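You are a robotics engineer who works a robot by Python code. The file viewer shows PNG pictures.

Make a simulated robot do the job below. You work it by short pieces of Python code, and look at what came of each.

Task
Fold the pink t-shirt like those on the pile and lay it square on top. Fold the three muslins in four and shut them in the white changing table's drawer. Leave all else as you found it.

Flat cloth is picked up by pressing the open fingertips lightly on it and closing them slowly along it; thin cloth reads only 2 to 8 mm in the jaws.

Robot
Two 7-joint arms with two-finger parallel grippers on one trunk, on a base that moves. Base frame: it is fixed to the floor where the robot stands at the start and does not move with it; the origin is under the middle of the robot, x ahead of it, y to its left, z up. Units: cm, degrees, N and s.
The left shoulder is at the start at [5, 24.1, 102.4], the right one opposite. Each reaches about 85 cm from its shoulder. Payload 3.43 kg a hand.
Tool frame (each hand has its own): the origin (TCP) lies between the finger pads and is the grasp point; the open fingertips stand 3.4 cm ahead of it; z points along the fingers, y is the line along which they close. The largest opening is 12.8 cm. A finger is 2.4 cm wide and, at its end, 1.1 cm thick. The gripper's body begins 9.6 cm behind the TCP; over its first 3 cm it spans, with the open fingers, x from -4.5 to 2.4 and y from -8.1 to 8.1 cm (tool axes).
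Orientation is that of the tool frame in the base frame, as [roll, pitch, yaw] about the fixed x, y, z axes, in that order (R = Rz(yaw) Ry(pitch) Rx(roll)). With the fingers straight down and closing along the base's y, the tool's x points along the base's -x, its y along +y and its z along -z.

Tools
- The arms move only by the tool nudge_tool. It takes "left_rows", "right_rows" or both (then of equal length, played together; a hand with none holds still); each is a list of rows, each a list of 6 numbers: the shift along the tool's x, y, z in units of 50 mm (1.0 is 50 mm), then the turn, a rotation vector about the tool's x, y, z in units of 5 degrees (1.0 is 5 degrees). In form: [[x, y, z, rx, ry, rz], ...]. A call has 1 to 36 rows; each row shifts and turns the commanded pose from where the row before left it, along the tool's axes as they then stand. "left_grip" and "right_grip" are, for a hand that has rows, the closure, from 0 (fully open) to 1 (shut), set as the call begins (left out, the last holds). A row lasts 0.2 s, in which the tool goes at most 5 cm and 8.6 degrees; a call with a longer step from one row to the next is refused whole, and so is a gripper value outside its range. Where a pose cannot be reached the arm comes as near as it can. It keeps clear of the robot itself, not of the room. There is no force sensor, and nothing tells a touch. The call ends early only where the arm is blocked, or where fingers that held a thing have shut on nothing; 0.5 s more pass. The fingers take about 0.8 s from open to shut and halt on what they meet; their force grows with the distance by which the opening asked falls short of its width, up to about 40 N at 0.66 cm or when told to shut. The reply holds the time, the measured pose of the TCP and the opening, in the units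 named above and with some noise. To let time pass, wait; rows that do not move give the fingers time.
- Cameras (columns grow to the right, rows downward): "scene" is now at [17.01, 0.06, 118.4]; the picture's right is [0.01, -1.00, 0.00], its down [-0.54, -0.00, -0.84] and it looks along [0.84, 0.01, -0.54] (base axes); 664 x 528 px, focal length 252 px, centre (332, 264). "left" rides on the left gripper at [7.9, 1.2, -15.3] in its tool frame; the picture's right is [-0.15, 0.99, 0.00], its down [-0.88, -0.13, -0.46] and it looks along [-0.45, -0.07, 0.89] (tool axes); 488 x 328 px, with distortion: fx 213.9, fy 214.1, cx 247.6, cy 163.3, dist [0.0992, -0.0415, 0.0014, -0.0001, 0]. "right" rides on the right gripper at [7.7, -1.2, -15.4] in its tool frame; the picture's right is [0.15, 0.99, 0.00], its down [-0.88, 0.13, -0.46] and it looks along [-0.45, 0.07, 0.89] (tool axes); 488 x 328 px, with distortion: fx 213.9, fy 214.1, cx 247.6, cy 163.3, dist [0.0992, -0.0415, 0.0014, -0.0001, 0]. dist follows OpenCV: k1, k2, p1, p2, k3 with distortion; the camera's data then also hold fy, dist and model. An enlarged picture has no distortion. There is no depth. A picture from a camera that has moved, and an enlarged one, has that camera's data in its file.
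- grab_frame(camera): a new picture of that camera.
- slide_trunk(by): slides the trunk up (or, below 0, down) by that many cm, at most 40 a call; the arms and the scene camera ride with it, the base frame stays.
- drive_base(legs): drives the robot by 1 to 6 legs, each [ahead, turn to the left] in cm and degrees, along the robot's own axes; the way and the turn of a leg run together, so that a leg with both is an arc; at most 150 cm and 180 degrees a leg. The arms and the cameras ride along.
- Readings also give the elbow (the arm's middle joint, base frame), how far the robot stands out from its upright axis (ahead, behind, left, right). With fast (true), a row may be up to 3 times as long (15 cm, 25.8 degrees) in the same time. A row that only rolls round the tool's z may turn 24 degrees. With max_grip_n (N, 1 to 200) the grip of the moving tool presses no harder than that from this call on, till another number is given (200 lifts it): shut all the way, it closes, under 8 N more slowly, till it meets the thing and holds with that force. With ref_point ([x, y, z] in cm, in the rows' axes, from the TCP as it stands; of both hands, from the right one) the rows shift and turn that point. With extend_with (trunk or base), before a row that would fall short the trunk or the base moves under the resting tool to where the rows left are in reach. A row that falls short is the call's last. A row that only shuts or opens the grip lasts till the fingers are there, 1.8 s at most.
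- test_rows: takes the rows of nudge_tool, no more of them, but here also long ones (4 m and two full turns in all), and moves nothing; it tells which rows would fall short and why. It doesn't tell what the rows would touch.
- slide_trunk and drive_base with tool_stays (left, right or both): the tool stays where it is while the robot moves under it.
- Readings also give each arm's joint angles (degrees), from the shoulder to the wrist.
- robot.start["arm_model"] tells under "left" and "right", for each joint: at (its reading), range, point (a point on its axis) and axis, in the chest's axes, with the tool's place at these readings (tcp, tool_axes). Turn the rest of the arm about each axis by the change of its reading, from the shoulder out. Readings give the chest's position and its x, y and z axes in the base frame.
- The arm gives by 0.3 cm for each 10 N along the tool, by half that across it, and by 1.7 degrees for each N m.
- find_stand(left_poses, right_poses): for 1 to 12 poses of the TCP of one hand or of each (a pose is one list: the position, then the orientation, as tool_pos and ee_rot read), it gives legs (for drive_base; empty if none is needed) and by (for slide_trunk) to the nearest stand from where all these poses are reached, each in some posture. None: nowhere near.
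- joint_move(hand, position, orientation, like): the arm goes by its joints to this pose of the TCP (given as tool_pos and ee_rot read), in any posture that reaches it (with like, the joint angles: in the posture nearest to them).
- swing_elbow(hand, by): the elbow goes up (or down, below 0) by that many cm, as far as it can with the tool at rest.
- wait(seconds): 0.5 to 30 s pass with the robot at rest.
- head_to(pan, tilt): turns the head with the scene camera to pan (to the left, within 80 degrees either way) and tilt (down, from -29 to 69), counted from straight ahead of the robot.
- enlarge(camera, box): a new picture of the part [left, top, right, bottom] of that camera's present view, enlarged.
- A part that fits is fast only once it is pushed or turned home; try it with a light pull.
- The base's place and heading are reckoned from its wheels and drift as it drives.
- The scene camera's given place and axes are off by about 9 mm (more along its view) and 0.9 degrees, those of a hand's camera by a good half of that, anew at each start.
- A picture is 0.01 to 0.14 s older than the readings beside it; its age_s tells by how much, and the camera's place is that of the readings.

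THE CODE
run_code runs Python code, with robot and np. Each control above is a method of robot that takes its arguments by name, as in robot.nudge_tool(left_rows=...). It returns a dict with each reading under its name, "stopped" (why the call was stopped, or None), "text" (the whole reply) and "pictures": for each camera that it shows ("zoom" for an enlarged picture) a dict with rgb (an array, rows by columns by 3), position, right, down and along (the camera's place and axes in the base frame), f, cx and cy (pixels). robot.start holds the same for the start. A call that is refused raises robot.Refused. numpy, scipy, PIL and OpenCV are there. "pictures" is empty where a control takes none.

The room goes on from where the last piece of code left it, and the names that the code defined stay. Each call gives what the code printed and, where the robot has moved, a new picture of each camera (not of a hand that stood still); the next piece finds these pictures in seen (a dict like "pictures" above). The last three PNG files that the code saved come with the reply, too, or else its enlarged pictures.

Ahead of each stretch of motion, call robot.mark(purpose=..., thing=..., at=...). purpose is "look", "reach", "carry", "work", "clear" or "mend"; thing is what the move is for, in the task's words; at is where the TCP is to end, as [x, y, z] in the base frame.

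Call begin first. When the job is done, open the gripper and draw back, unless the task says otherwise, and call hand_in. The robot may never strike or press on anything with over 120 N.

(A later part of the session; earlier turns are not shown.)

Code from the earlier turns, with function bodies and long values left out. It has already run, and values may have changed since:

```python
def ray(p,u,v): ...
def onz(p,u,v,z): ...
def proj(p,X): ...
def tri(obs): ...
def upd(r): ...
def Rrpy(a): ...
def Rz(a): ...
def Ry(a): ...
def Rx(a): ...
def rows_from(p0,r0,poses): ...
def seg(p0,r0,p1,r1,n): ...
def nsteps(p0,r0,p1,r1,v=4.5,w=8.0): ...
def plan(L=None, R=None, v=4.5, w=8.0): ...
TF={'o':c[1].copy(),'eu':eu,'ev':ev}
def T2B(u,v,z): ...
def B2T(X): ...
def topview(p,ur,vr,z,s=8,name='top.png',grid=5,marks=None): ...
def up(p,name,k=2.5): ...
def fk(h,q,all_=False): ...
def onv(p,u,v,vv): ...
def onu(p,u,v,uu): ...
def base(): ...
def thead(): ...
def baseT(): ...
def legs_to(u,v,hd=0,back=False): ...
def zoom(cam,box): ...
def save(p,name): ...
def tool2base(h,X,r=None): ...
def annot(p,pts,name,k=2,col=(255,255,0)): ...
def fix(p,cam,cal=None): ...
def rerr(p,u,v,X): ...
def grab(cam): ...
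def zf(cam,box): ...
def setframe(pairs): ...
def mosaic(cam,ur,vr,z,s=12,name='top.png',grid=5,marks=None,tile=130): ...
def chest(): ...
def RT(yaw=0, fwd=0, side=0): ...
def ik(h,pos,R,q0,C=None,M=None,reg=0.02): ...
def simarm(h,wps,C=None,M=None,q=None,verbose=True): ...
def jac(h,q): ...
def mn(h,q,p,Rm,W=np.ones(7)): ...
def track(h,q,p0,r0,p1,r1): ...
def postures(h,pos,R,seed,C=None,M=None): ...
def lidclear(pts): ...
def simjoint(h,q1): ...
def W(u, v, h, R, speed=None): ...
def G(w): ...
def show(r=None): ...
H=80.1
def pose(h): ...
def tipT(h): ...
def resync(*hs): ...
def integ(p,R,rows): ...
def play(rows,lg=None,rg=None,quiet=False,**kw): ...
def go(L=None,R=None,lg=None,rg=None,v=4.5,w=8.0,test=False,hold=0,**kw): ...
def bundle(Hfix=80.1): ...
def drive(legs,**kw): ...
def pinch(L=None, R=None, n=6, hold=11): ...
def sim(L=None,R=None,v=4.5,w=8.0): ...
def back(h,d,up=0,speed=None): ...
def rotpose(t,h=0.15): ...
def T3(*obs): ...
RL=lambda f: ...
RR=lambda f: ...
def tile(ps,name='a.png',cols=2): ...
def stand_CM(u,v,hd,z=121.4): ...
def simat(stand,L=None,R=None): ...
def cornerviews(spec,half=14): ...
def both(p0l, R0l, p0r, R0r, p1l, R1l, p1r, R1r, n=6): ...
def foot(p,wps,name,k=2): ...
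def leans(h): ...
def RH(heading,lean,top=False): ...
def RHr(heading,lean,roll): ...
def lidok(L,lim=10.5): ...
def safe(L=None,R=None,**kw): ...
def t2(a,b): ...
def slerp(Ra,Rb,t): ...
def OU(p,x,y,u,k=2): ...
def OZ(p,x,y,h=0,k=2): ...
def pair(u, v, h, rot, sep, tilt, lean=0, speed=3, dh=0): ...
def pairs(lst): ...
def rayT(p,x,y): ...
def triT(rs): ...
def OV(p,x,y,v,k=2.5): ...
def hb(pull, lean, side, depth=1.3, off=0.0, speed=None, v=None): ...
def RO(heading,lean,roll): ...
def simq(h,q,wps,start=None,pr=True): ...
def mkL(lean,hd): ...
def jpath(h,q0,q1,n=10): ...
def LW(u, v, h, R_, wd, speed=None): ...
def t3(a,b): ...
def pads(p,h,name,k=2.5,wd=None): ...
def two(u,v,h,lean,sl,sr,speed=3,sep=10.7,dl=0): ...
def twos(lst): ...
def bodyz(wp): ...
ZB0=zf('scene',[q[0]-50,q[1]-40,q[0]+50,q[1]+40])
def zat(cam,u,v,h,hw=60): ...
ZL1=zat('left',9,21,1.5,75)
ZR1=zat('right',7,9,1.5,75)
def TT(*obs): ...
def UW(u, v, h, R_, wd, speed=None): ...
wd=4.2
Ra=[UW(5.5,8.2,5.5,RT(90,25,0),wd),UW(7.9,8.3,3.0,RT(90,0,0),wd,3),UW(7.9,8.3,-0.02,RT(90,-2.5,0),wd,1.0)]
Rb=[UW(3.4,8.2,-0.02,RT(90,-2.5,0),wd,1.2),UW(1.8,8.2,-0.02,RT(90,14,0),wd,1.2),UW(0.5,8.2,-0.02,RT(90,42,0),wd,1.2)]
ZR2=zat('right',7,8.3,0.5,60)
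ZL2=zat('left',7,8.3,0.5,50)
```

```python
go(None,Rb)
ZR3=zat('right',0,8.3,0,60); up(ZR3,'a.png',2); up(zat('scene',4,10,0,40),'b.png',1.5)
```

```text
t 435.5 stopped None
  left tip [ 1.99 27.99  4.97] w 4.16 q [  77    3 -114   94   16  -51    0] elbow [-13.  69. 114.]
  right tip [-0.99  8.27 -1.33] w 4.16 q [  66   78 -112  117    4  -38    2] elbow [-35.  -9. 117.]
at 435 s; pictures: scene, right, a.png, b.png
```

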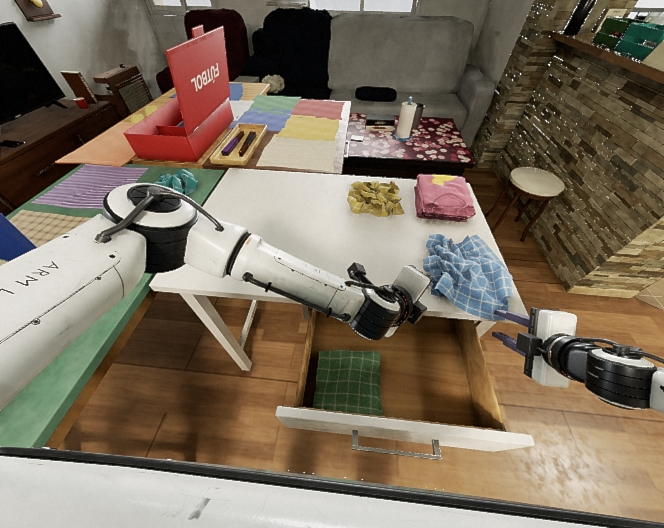

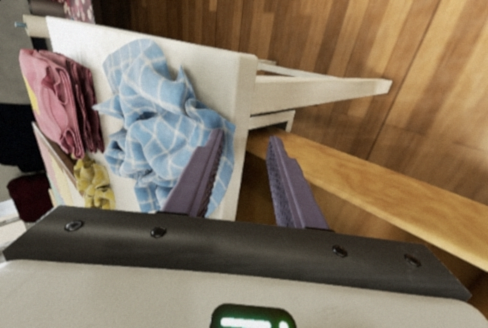

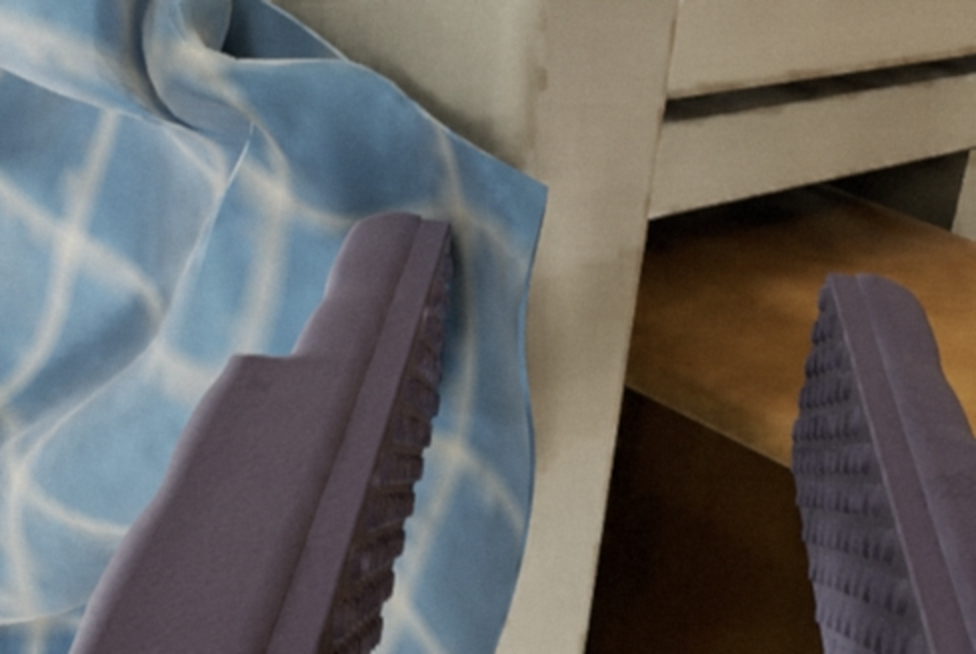

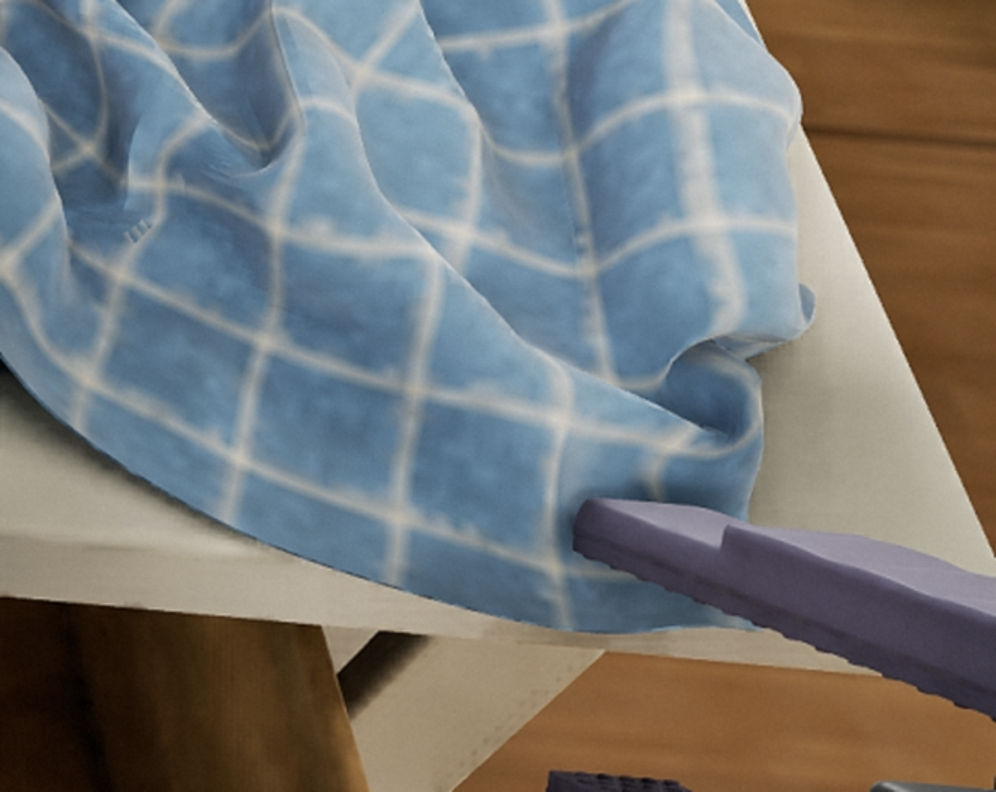

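```python
ZS3=zat('scene',4,10,0,40)
print('edge top',OZ(ZR3,538,60,0),OZ(ZR3,532,150,0),'bottom',OZ(ZR3,665,100,-2.7),OZ(ZR3,600,560,-2.7))
print('cloth edge',OZ(ZR3,546,187,0),OZ(ZR3,527,330,0),OZ(ZR3,533,470,0))
print('scene edge',OZ(ZS3,100,545,0,1.5),OZ(ZS3,900,635,0,1.5),'bottom',OZ(ZS3,100,607,-2.7,1.5),OZ(ZS3,800,667,-2.7,1.5),'cloth',OZ(ZS3,600,632,0,1.5))
print('x',TT((ZR3,455,455,2),(ZS3,558,567,1.5)),'tip',TT((ZR3,546,187,2),(ZS3,755,628,1.5)))
pads(ZR3,'right','a.png',2)
```

```text
edge top [-0.4  5.2] [-0.4  6.1] bottom [0.1 6. ] [ 0.  12.3]
cloth edge [-0.7  6.4] [-0.7  8.1] [-1.   9.7]
scene edge [-0.2 18.8] [-0.6  3.9] bottom [-0.  17.7] [0. 4.] cloth [-1.2  9.6]
x (array([ 0.17, 10.01,  0.07]), 0.02) tip (array([-0.65,  6.49, -0.11]), 0.05)
at 435 s; pictures: a.png
```

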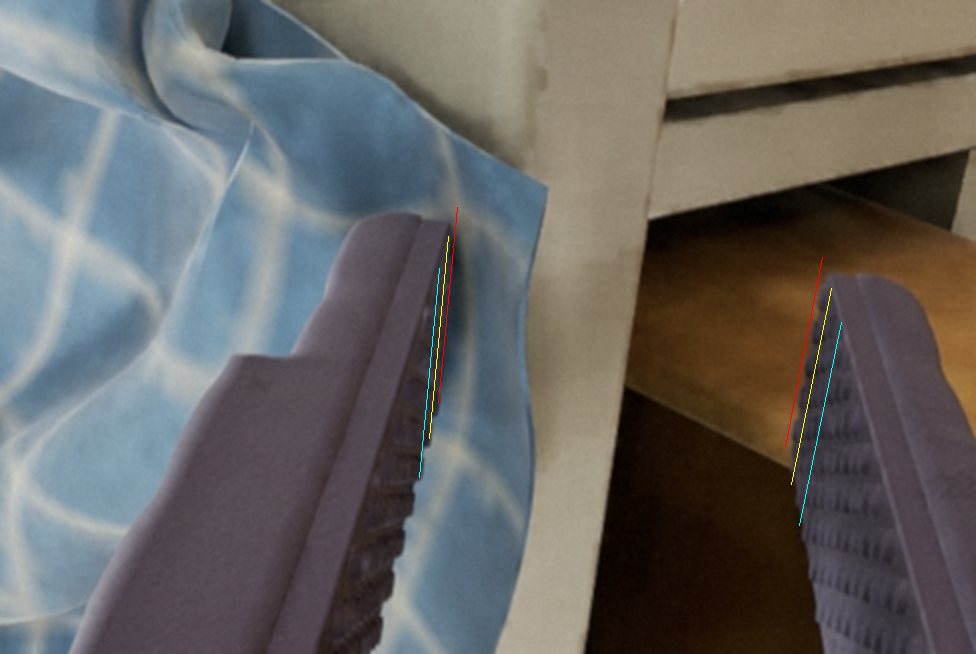

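```python
Rg=RT(90,42,0)
Rc=[UW(1.0,8.3,0.5,Rg,wd,1),UW(1.75,8.4,0.35,Rg,wd,1),UW(1.75,8.4,-0.1,Rg,wd,1),UW(0.55,8.4,-0.1,Rg,wd,0.7),UW(0.05,8.4,-0.14,Rg,wd,0.7)]
go(None,Rc)
ZR4=zat('right',0,8.3,0,60); pads(ZR4,'right','a.png',2); up(zat('scene',4,10,0,40),'b.png',1.5)
```

```text
t 437.1 stopped None
  left tip [ 1.99 28.    4.96] w 4.16 q [  77    3 -114   94   16  -51    0] elbow [-13.  69. 114.]
  right tip [-1.28  8.48 -1.33] w 4.2 q [  65   78 -111  118    2  -38    2] elbow [-36.  -9. 117.]
at 437 s; pictures: scene, a.png, b.png
```

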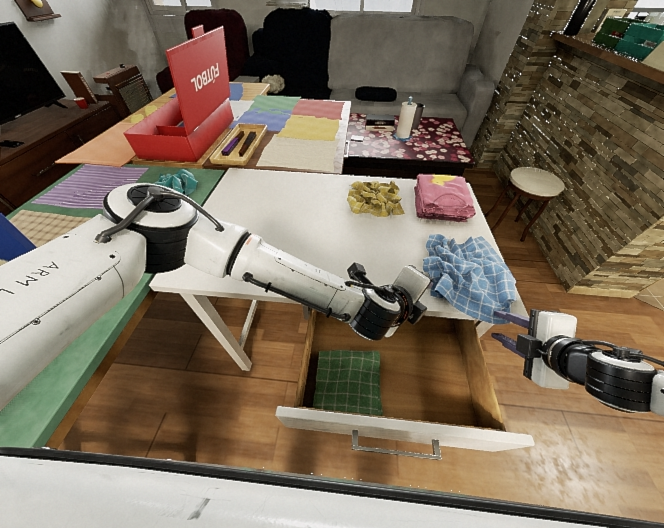

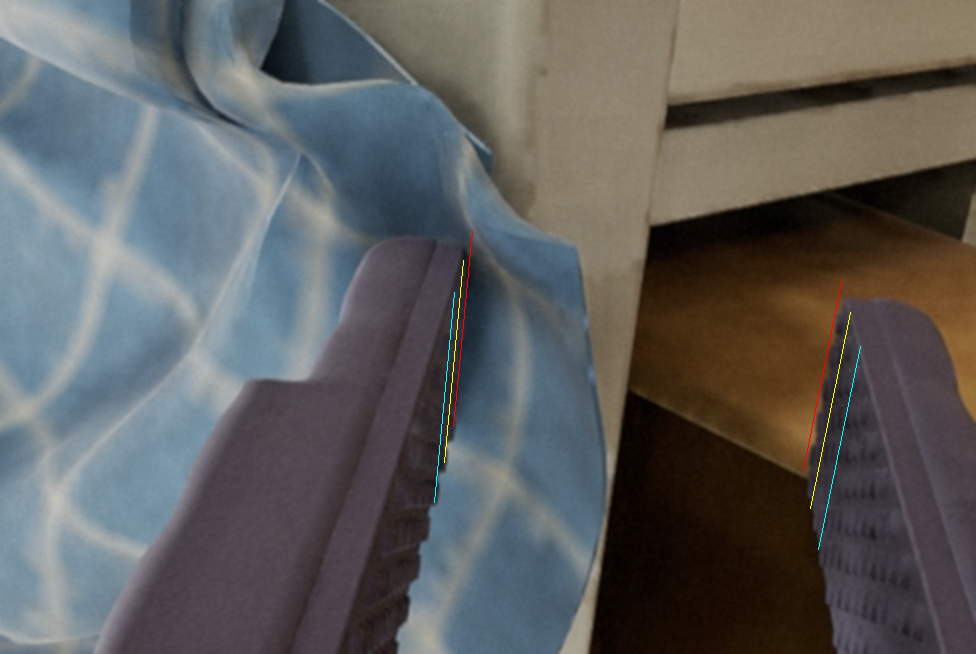

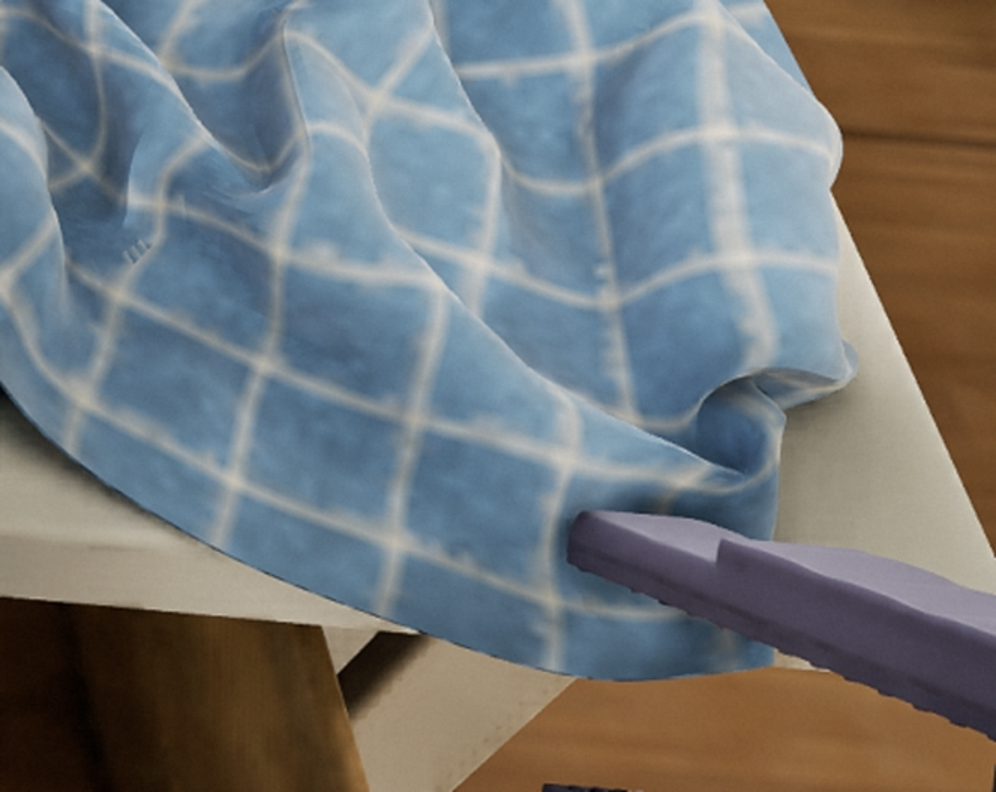

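```python
go(None,[W(-0.1,8.45,0.08,Rg,0.8)],rg=1,hold=2,max_grip_n=200)
ZR5=zat('right',0,8.3,0,60); up(ZR5,'a.png',2)
Rl=[W(1,10,6,RT(90,44,0),3),W(5,18,20,RO(0,48,90),4),W(10,32,37,RO(-5,52,90),4),W(12,38,46,RO(-10,55,90),3)]
Ll=[W(-1,34,8,RO(-40,53,285),3),W(-3,45,12,RO(-40,56,315),4),W(-3,53,15,RO(-40,59,345),4),W(-2,54,16,RO(-40,60,360),3)]
sim(Ll,Rl); print(safe(Ll,Rl))
```

```text
t 438.2 stopped None
  left tip [ 1.97 28.    4.97] w 4.16 q [  77    3 -114   94   16  -51    0] elbow [-13.  69. 114.]
  right tip [0.1  8.63 0.43] w 0.24 q [  68   78 -110  118    8  -39   -2] elbow [-36.  -9. 118.]
l [-3.1 35.7 90.1] q [  76   16 -110  112   12  -58   11] err 0.0 elbow [-14.  76. 113.] wrist [-18.  48. 104.] lid 27.9
l [-5.2 46.8 94. ] q [  69   42 -102  131    7  -55   30] err 0.0 elbow [-21.  89. 112.] wrist [-20.  59. 107.] lid 14.5
l [-5.2 54.9 96.9] q [ 63  63 -93 138  10 -41  50] err 0.0 elbow [-29.  96. 114.] wrist [-21.  68. 109.] lid 8.0
l [-4.3 55.9 97.8] q [ 61  66 -88 137  14 -38  61] err 0.0 elbow [-30.  97. 114.] wrist [-20.  69. 110.] lid 7.9
r [-1.4 10.  88.5] q [  74   81 -108  125   18  -44  -10] err 0.0 elbow [-37.  -9. 119.] wrist [-18.  10. 106.] 
r [  2.5  18.  102.4] q [ 90  71 -97 133  39 -66 -15] err 0.0 elbow [-31.  -7. 121.] wrist [-15.  18. 118.] 
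r [  7.3  32.2 119.2] q [107  36 -85 115  57 -91  -8] err 0.0 elbow [-18.   5. 129.] wrist [-11.  34. 134.] 
r [  9.3  38.5 128.1] q [115  19 -83  96  60 -98  -9] err 0.0 elbow [-16.  13. 135.] wrist [-10.  42. 142.] 
18 rows: every row is in reach
LID 7.937378523276217
False
at 438 s; pictures: scene, right, a.png
```

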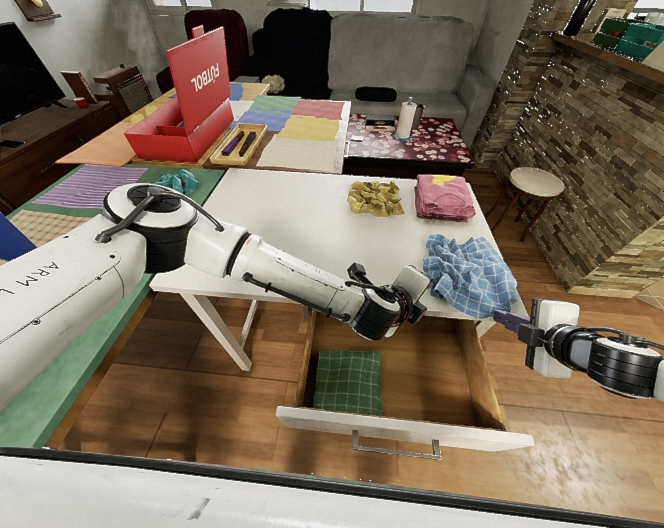

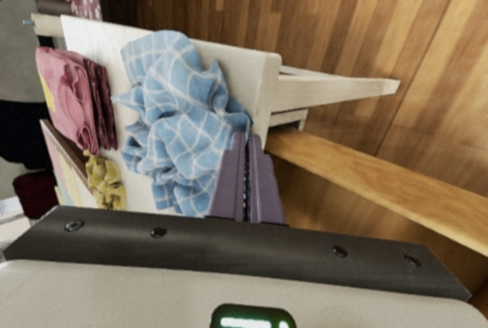

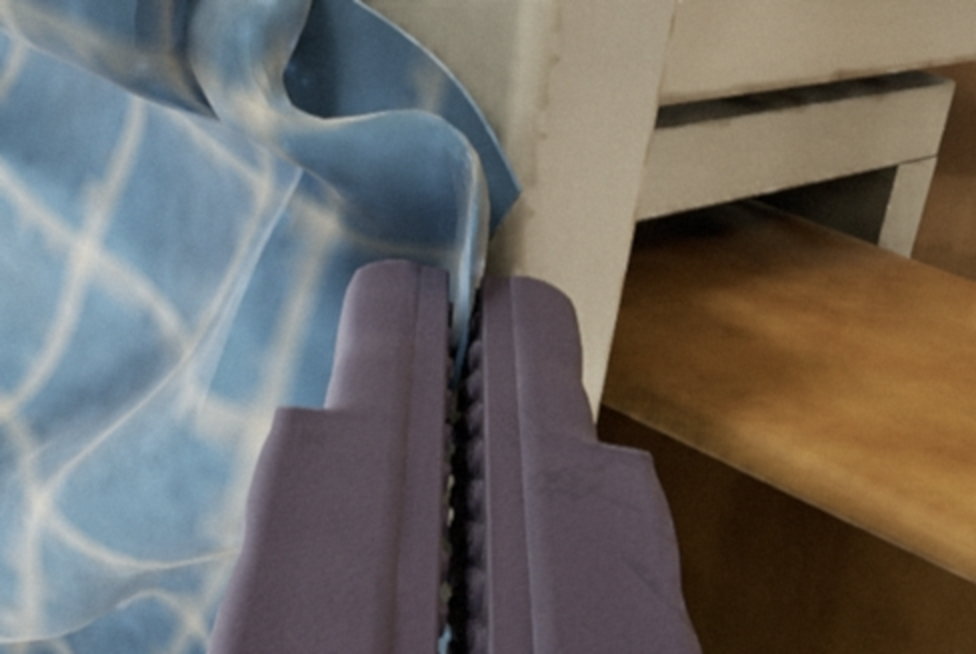

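```python
Rl=[W(0,9,4,RT(90,43,0),2),W(4,15,18,RO(0,48,90),4),W(10,25,36,RO(-5,52,90),4),W(13,30,46,RO(-10,55,90),3)]
Ll=[W(0,32,7,RO(-40,53,280),2),W(-1,39,11,RO(-38,54,310),4),W(-1,43,14,RO(-35,55,345),4),W(0,43,15,RO(-35,55,360),3)]
sim(Ll,Rl); ok=safe(Ll,Rl); print(ok)
if ok:
    robot.mark(purpose='carry',thing='blue muslin',at=list(map(float,Rl[-1][0])))
    go(Ll,Rl)
    upd(robot.wait(seconds=0.8))
    ZS=zat('scene',12,30,24,125); up(ZS,'a.png',2); up(grab('left'),'b.png',2)
```

```text
l [-2.1 33.7 89.1] q [  76   12 -111  106   12  -56    8] err 0.0 elbow [-13.  74. 113.] wrist [-17.  46. 103.] lid 30.2
l [-3.2 40.7 93.1] q [  70   28 -101  121   12  -61   27] err 0.0 elbow [-16.  82. 111.] wrist [-18.  52. 107.] lid 21.7
l [-3.3 44.6 96.1] q [ 61  35 -87 129  14 -66  52] err 0.0 elbow [-20.  86. 109.] wrist [-19.  56. 110.] lid 18.3
l [-2.3 44.6 97.1] q [ 58  35 -82 128  16 -66  61] err 0.0 elbow [-20.  86. 108.] wrist [-18.  56. 111.] lid 18.4
r [-2.3  9.  86.6] q [  72   82 -109  123   15  -42   -9] err 0.0 elbow [-37.  -9. 119.] wrist [-18.   9. 104.] 
r [  1.5  15.  100.4] q [ 87  77 -99 133  36 -60 -18] err 0.0 elbow [-34.  -9. 121.] wrist [-16.  15. 116.] 
r [  7.3  25.2 118.2] q [106  49 -86 120  57 -86 -14] err 0.0 elbow [-22.  -1. 128.] wrist [-11.  27. 133.] 
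r [ 10.3  30.5 128.1] q [115  32 -83 102  61 -94 -15] err 0.0 elbow [-18.   7. 133.] wrist [ -9.  34. 142.] 
17 rows: every row is in reach
True
t 442.1 stopped None
  left tip [-0.01 42.97 14.93] w 4.16 q [ 58  35 -82 128  16 -67  62] elbow [-20.  85. 108.]
  right tip [13.06 30.09 46.04] w 0.2 q [117  32 -86 102  62 -92 -14] elbow [-18.   7. 134.]
at 444 s; pictures: scene, right, left, a.png, b.png
```

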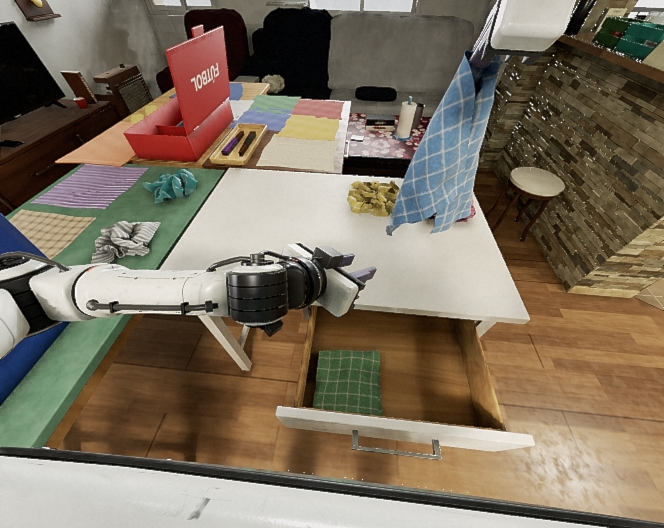

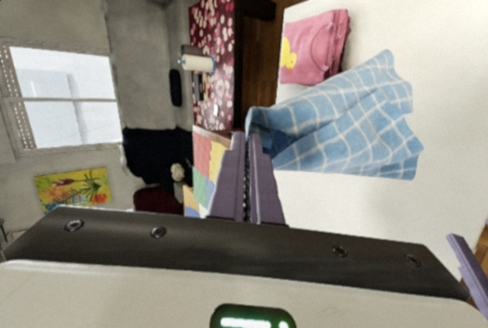

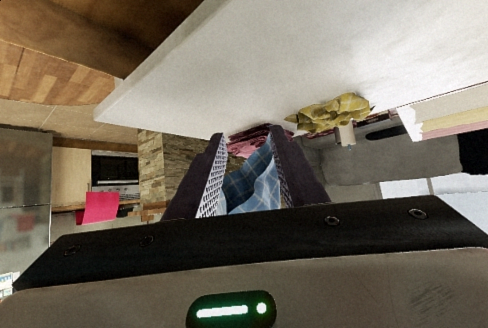

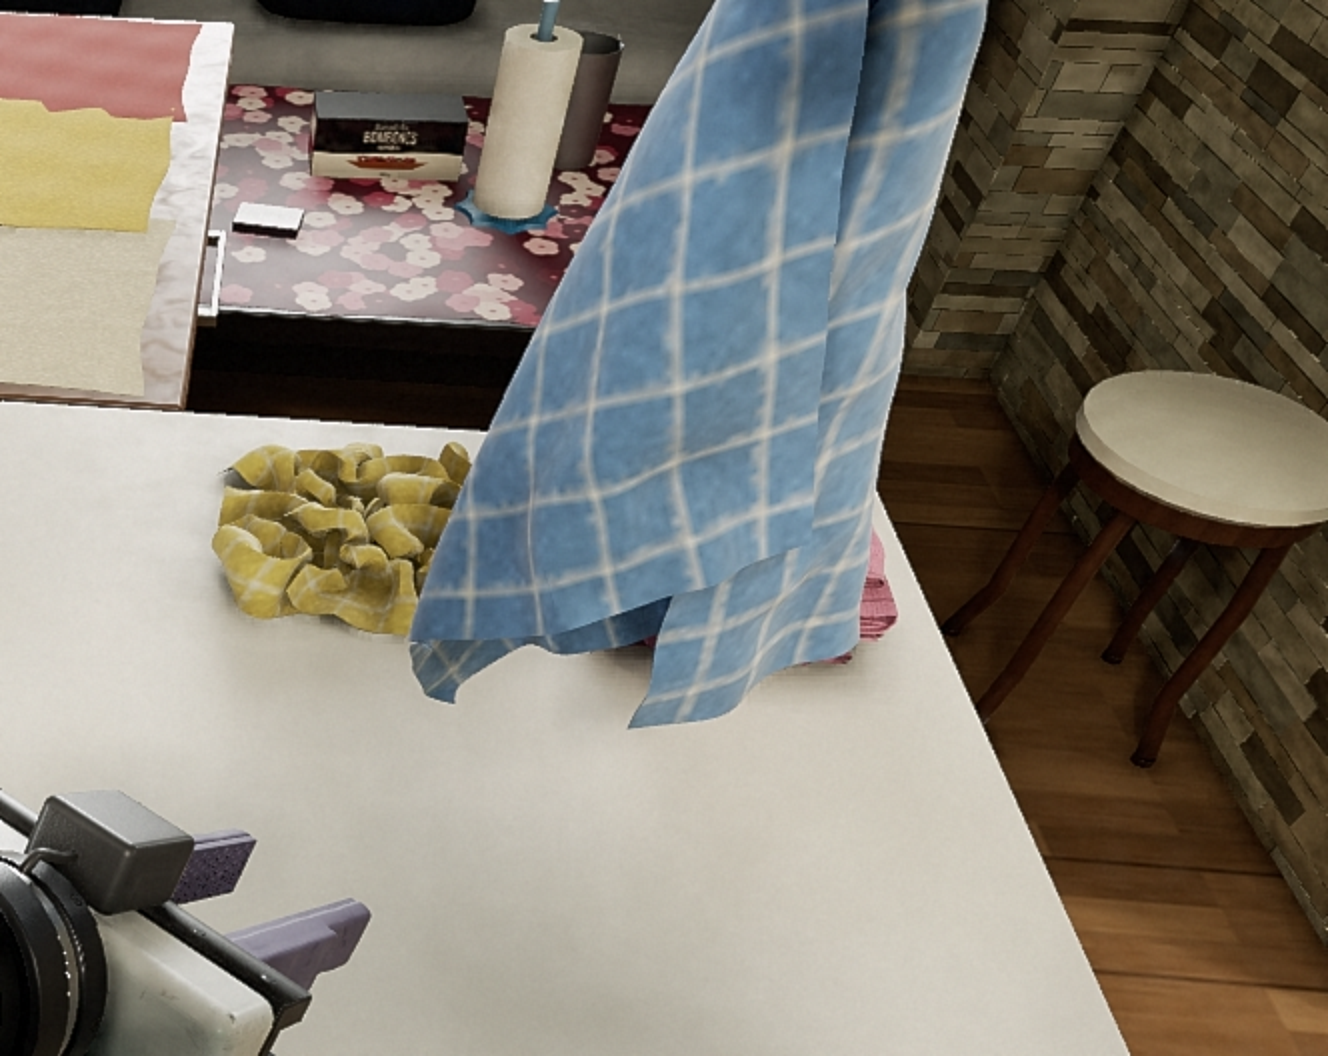

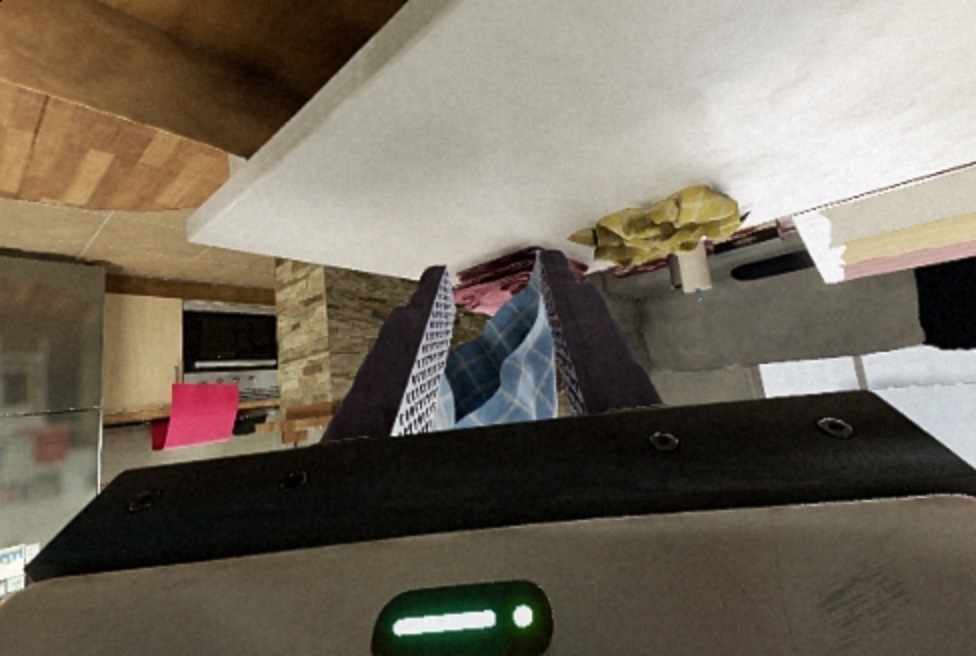

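```python
ZR=zf('right',[230,30,440,200]); up(ZR,'a.png',2.6)
ZSb=zf('scene',[375,40,525,250]); up(ZSb,'b.png',2)
ZL=zf('left',[205,115,305,220]); up(ZL,'c.png',2)
print(ZR['rgb'].shape,ZSb['rgb'].shape,ZL['rgb'].shape)
```

```text
(327, 488, 3) (528, 664, 3) (327, 488, 3)
at 448 s; pictures: a.png, b.png, c.png
```

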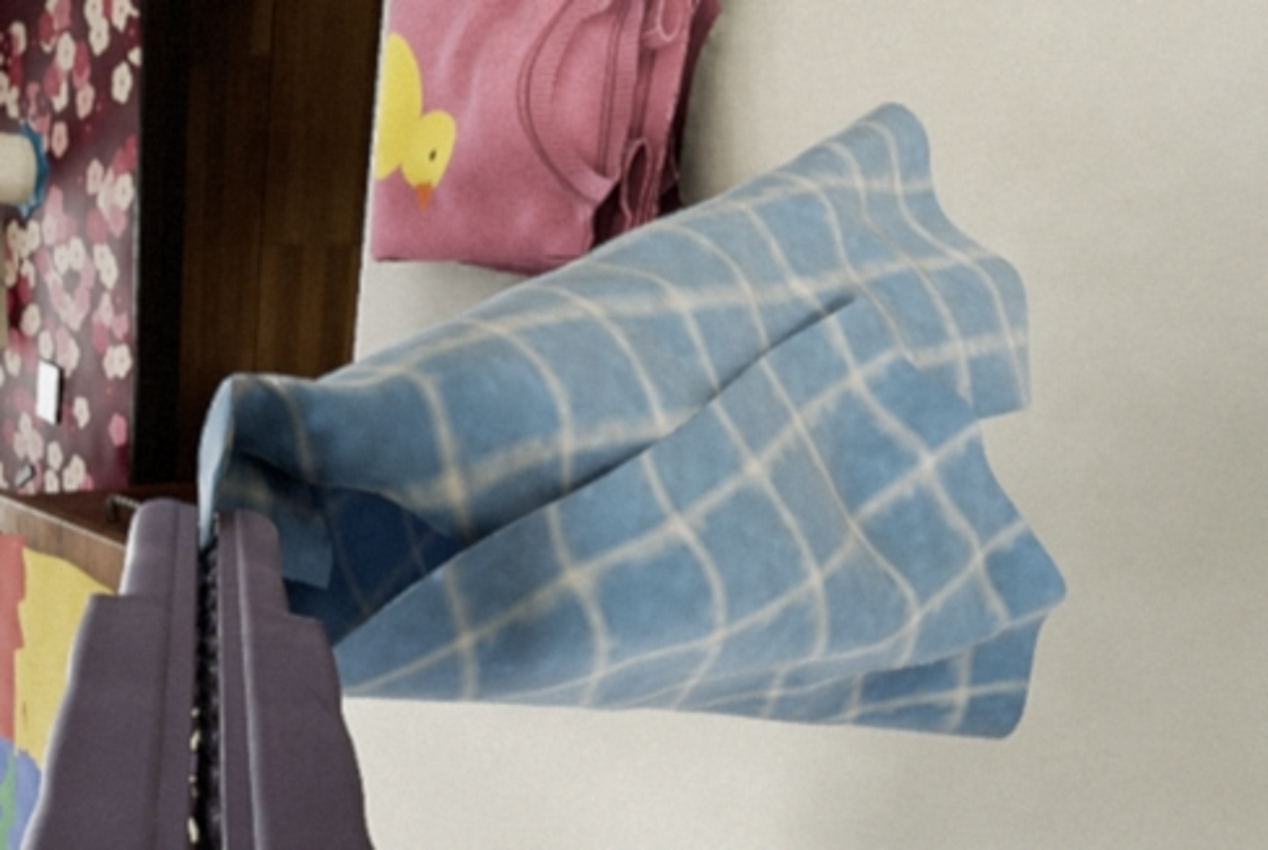

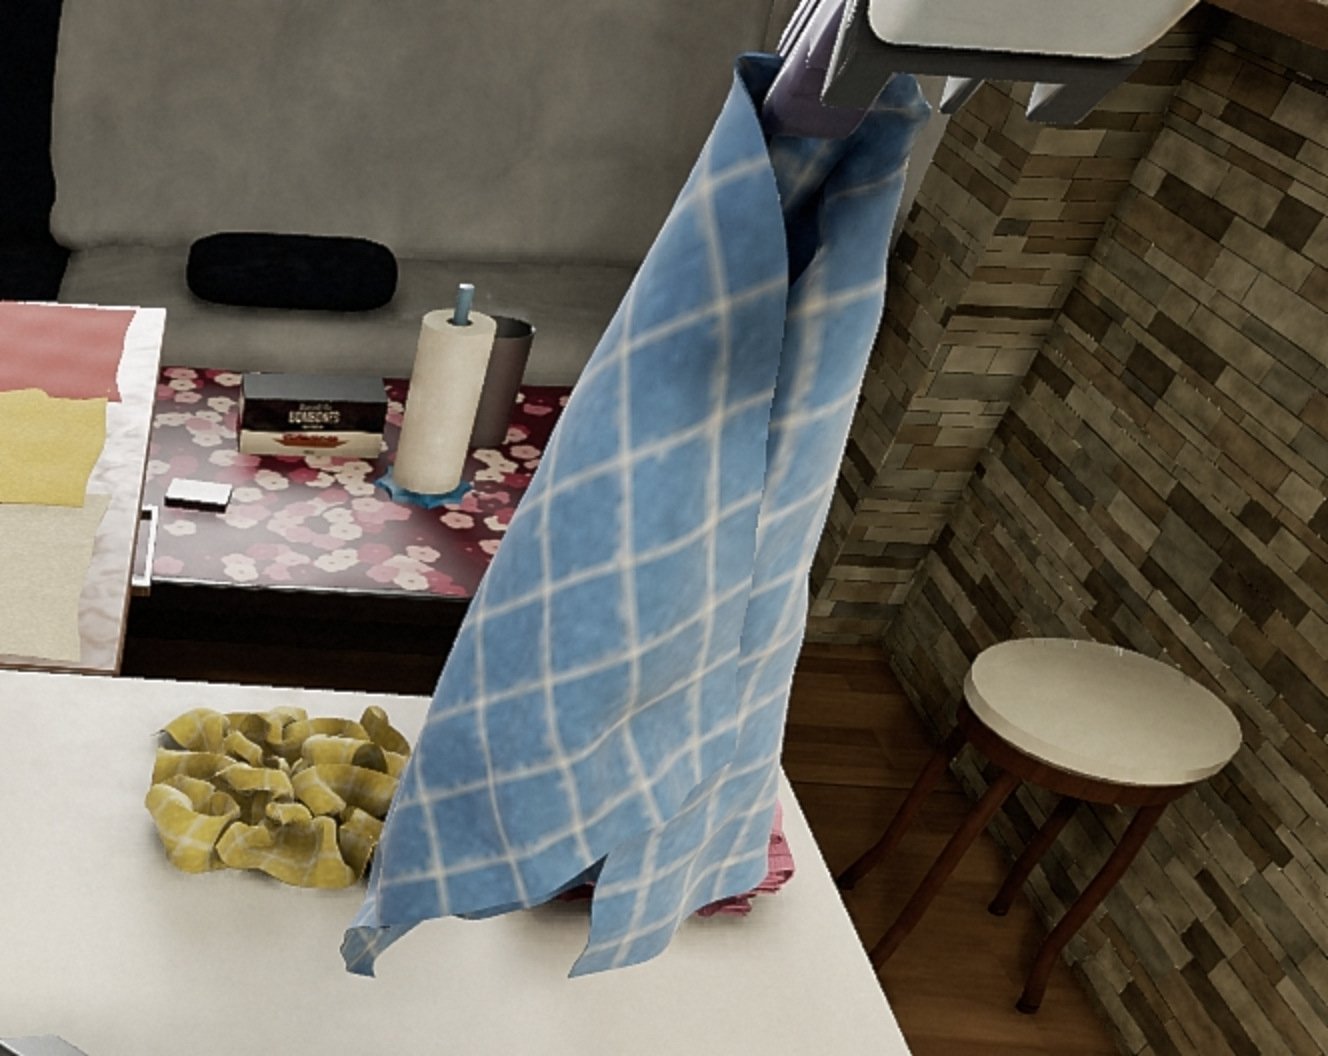

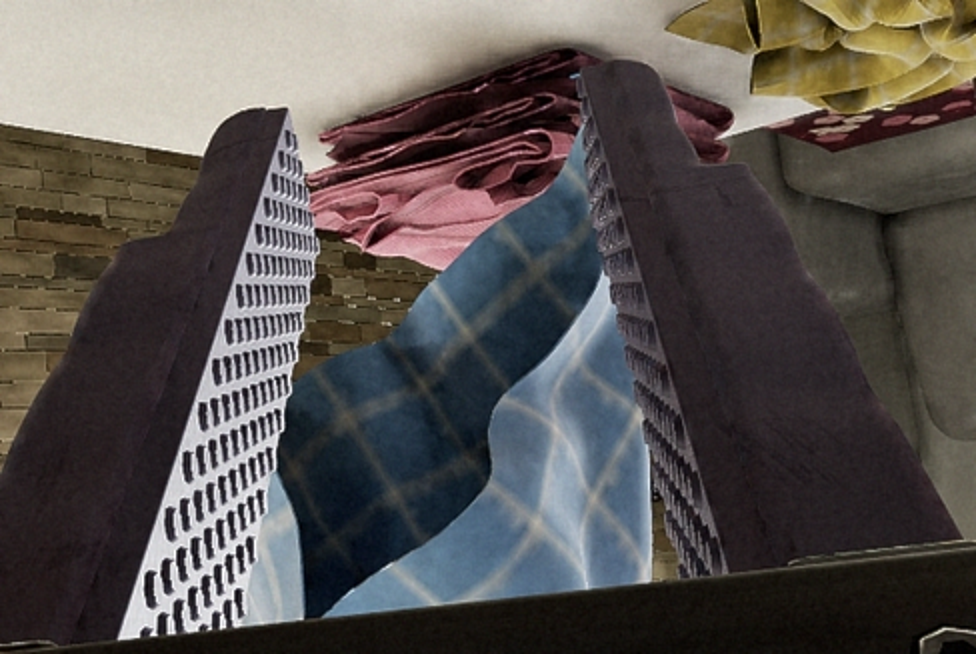

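```python
up(zf('right',[225,90,315,160]),'a.png',2.4)
up(zf('scene',[455,30,520,95]),'b.png',1.7)
print('A',TT((ZR,853,297,2.6),(ZSb,735,757,2)))
print('B',TT((ZR,1029,407,2.6),(ZSb,569,977,2)))
print('B2',TT((ZR,1018,272,2.6),(ZSb,660,955,2)))
print('B3',TT((ZR,895,103,2.6),(ZSb,767,870,2)))
print('Af',TT((ZR,1066,592,2.6),(ZSb,380,927,2)))
print('top',TT((ZR,232,378,2.6),(ZSb,925,100,2)))
```

```text
A (array([11.83, 24.65, 25.93]), 0.13)
B (array([10.8 , 27.69, 14.9 ]), 0.08)
B2 (array([11.91, 23.67, 15.58]), 0.03)
B3 (array([15.85, 18.82, 17.64]), 0.01)
Af (array([ 8.89, 34.84, 17.2 ]), 2.15)
top (array([13.25, 26.9 , 45.51]), 0.21)
at 448 s; pictures: a.png, b.png
```

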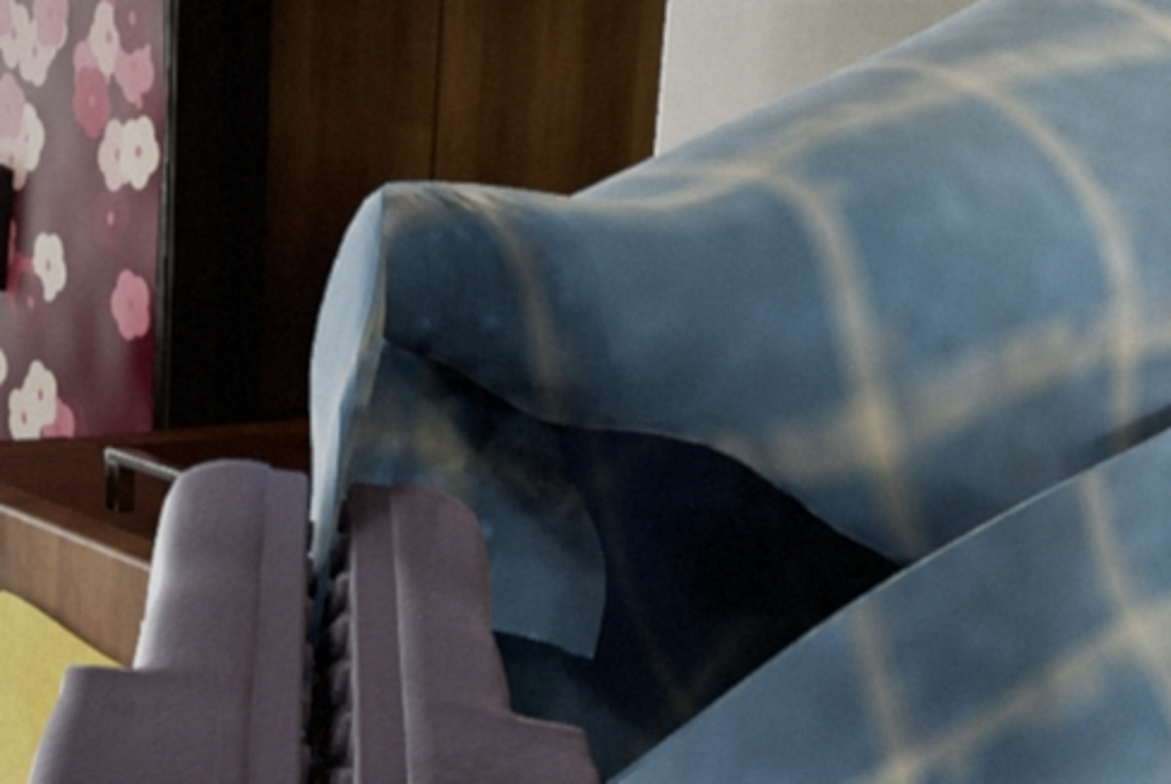

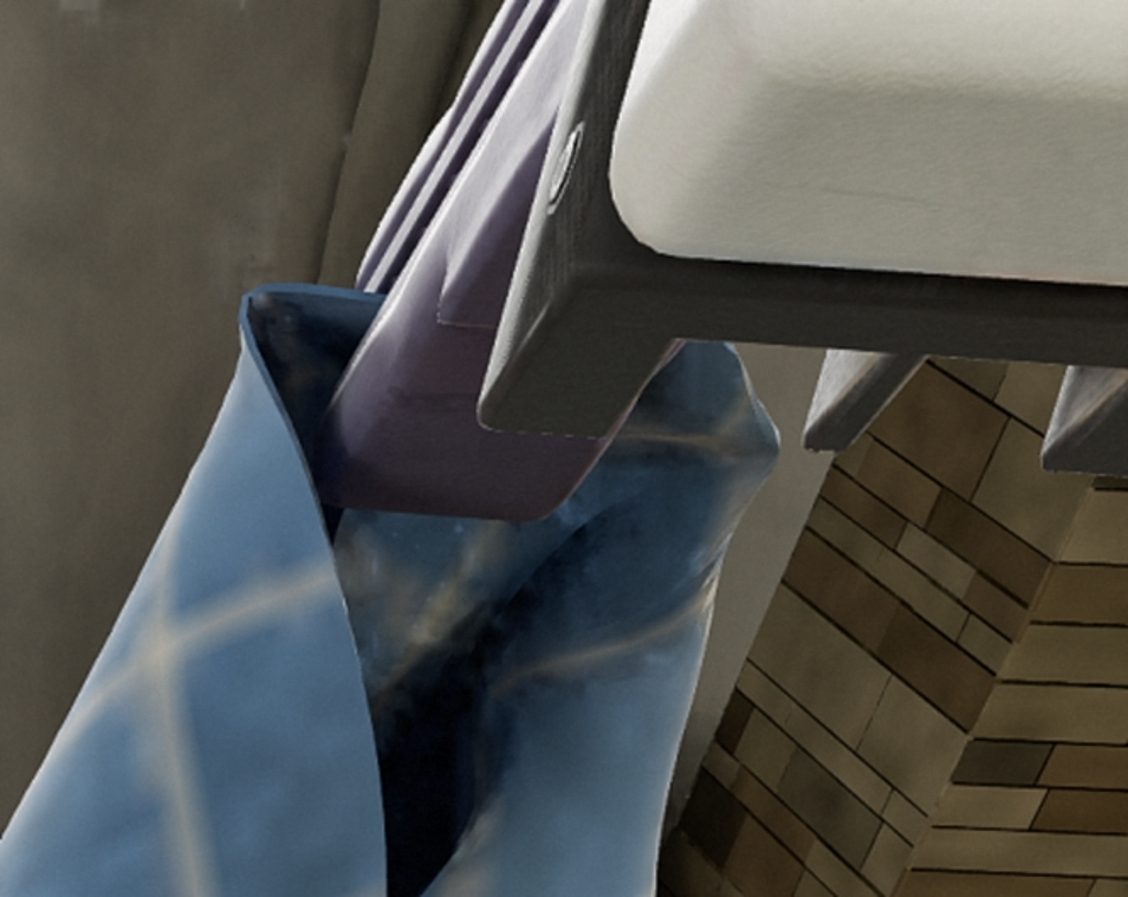

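```python
print('C',TT((ZL,575,75,2),(ZSb,375,975,2)))
for nm,a,b in [('L2edge',(553,503),(783,287)),('L3edge',(640,455),(770,398)),('L1edge',(440,572),(765,160)),('L2x',(570,575),(723,313)),('L3x',(678,527),(715,425)),('L4x',(757,465),(710,520)),('L5x',(810,420),(707,600)),('L6x',(857,378),(700,675))]:
    print(nm,TT((ZR,*a,2.6),(ZSb,*b,2)))
up(zf('scene',[410,150,490,215]),'a.png',2)
up(zf('right',[335,65,425,160]),'b.png',2.4)
up(zf('scene',[378,185,468,245]),'c.png',2)
```

```text
C (array([17.22, 34.55,  8.13]), 0.09)
L2edge (array([ 9.61, 29.38, 41.54]), 0.99)
L3edge (array([ 9.72, 28.59, 38.78]), 0.85)
L1edge (array([10.15, 30.7 , 44.03]), 1.29)
L2x (array([ 9.56, 30.78, 40.82]), 1.0)
L3x (array([ 9.14, 30.  , 38.1 ]), 0.95)
L4x (array([ 9.28, 28.98, 35.3 ]), 0.94)
L5x (array([ 9.59, 28.07, 32.65]), 0.79)
L6x (array([10.05, 27.16, 29.77]), 0.69)
at 448 s; pictures: a.png, b.png, c.png
```

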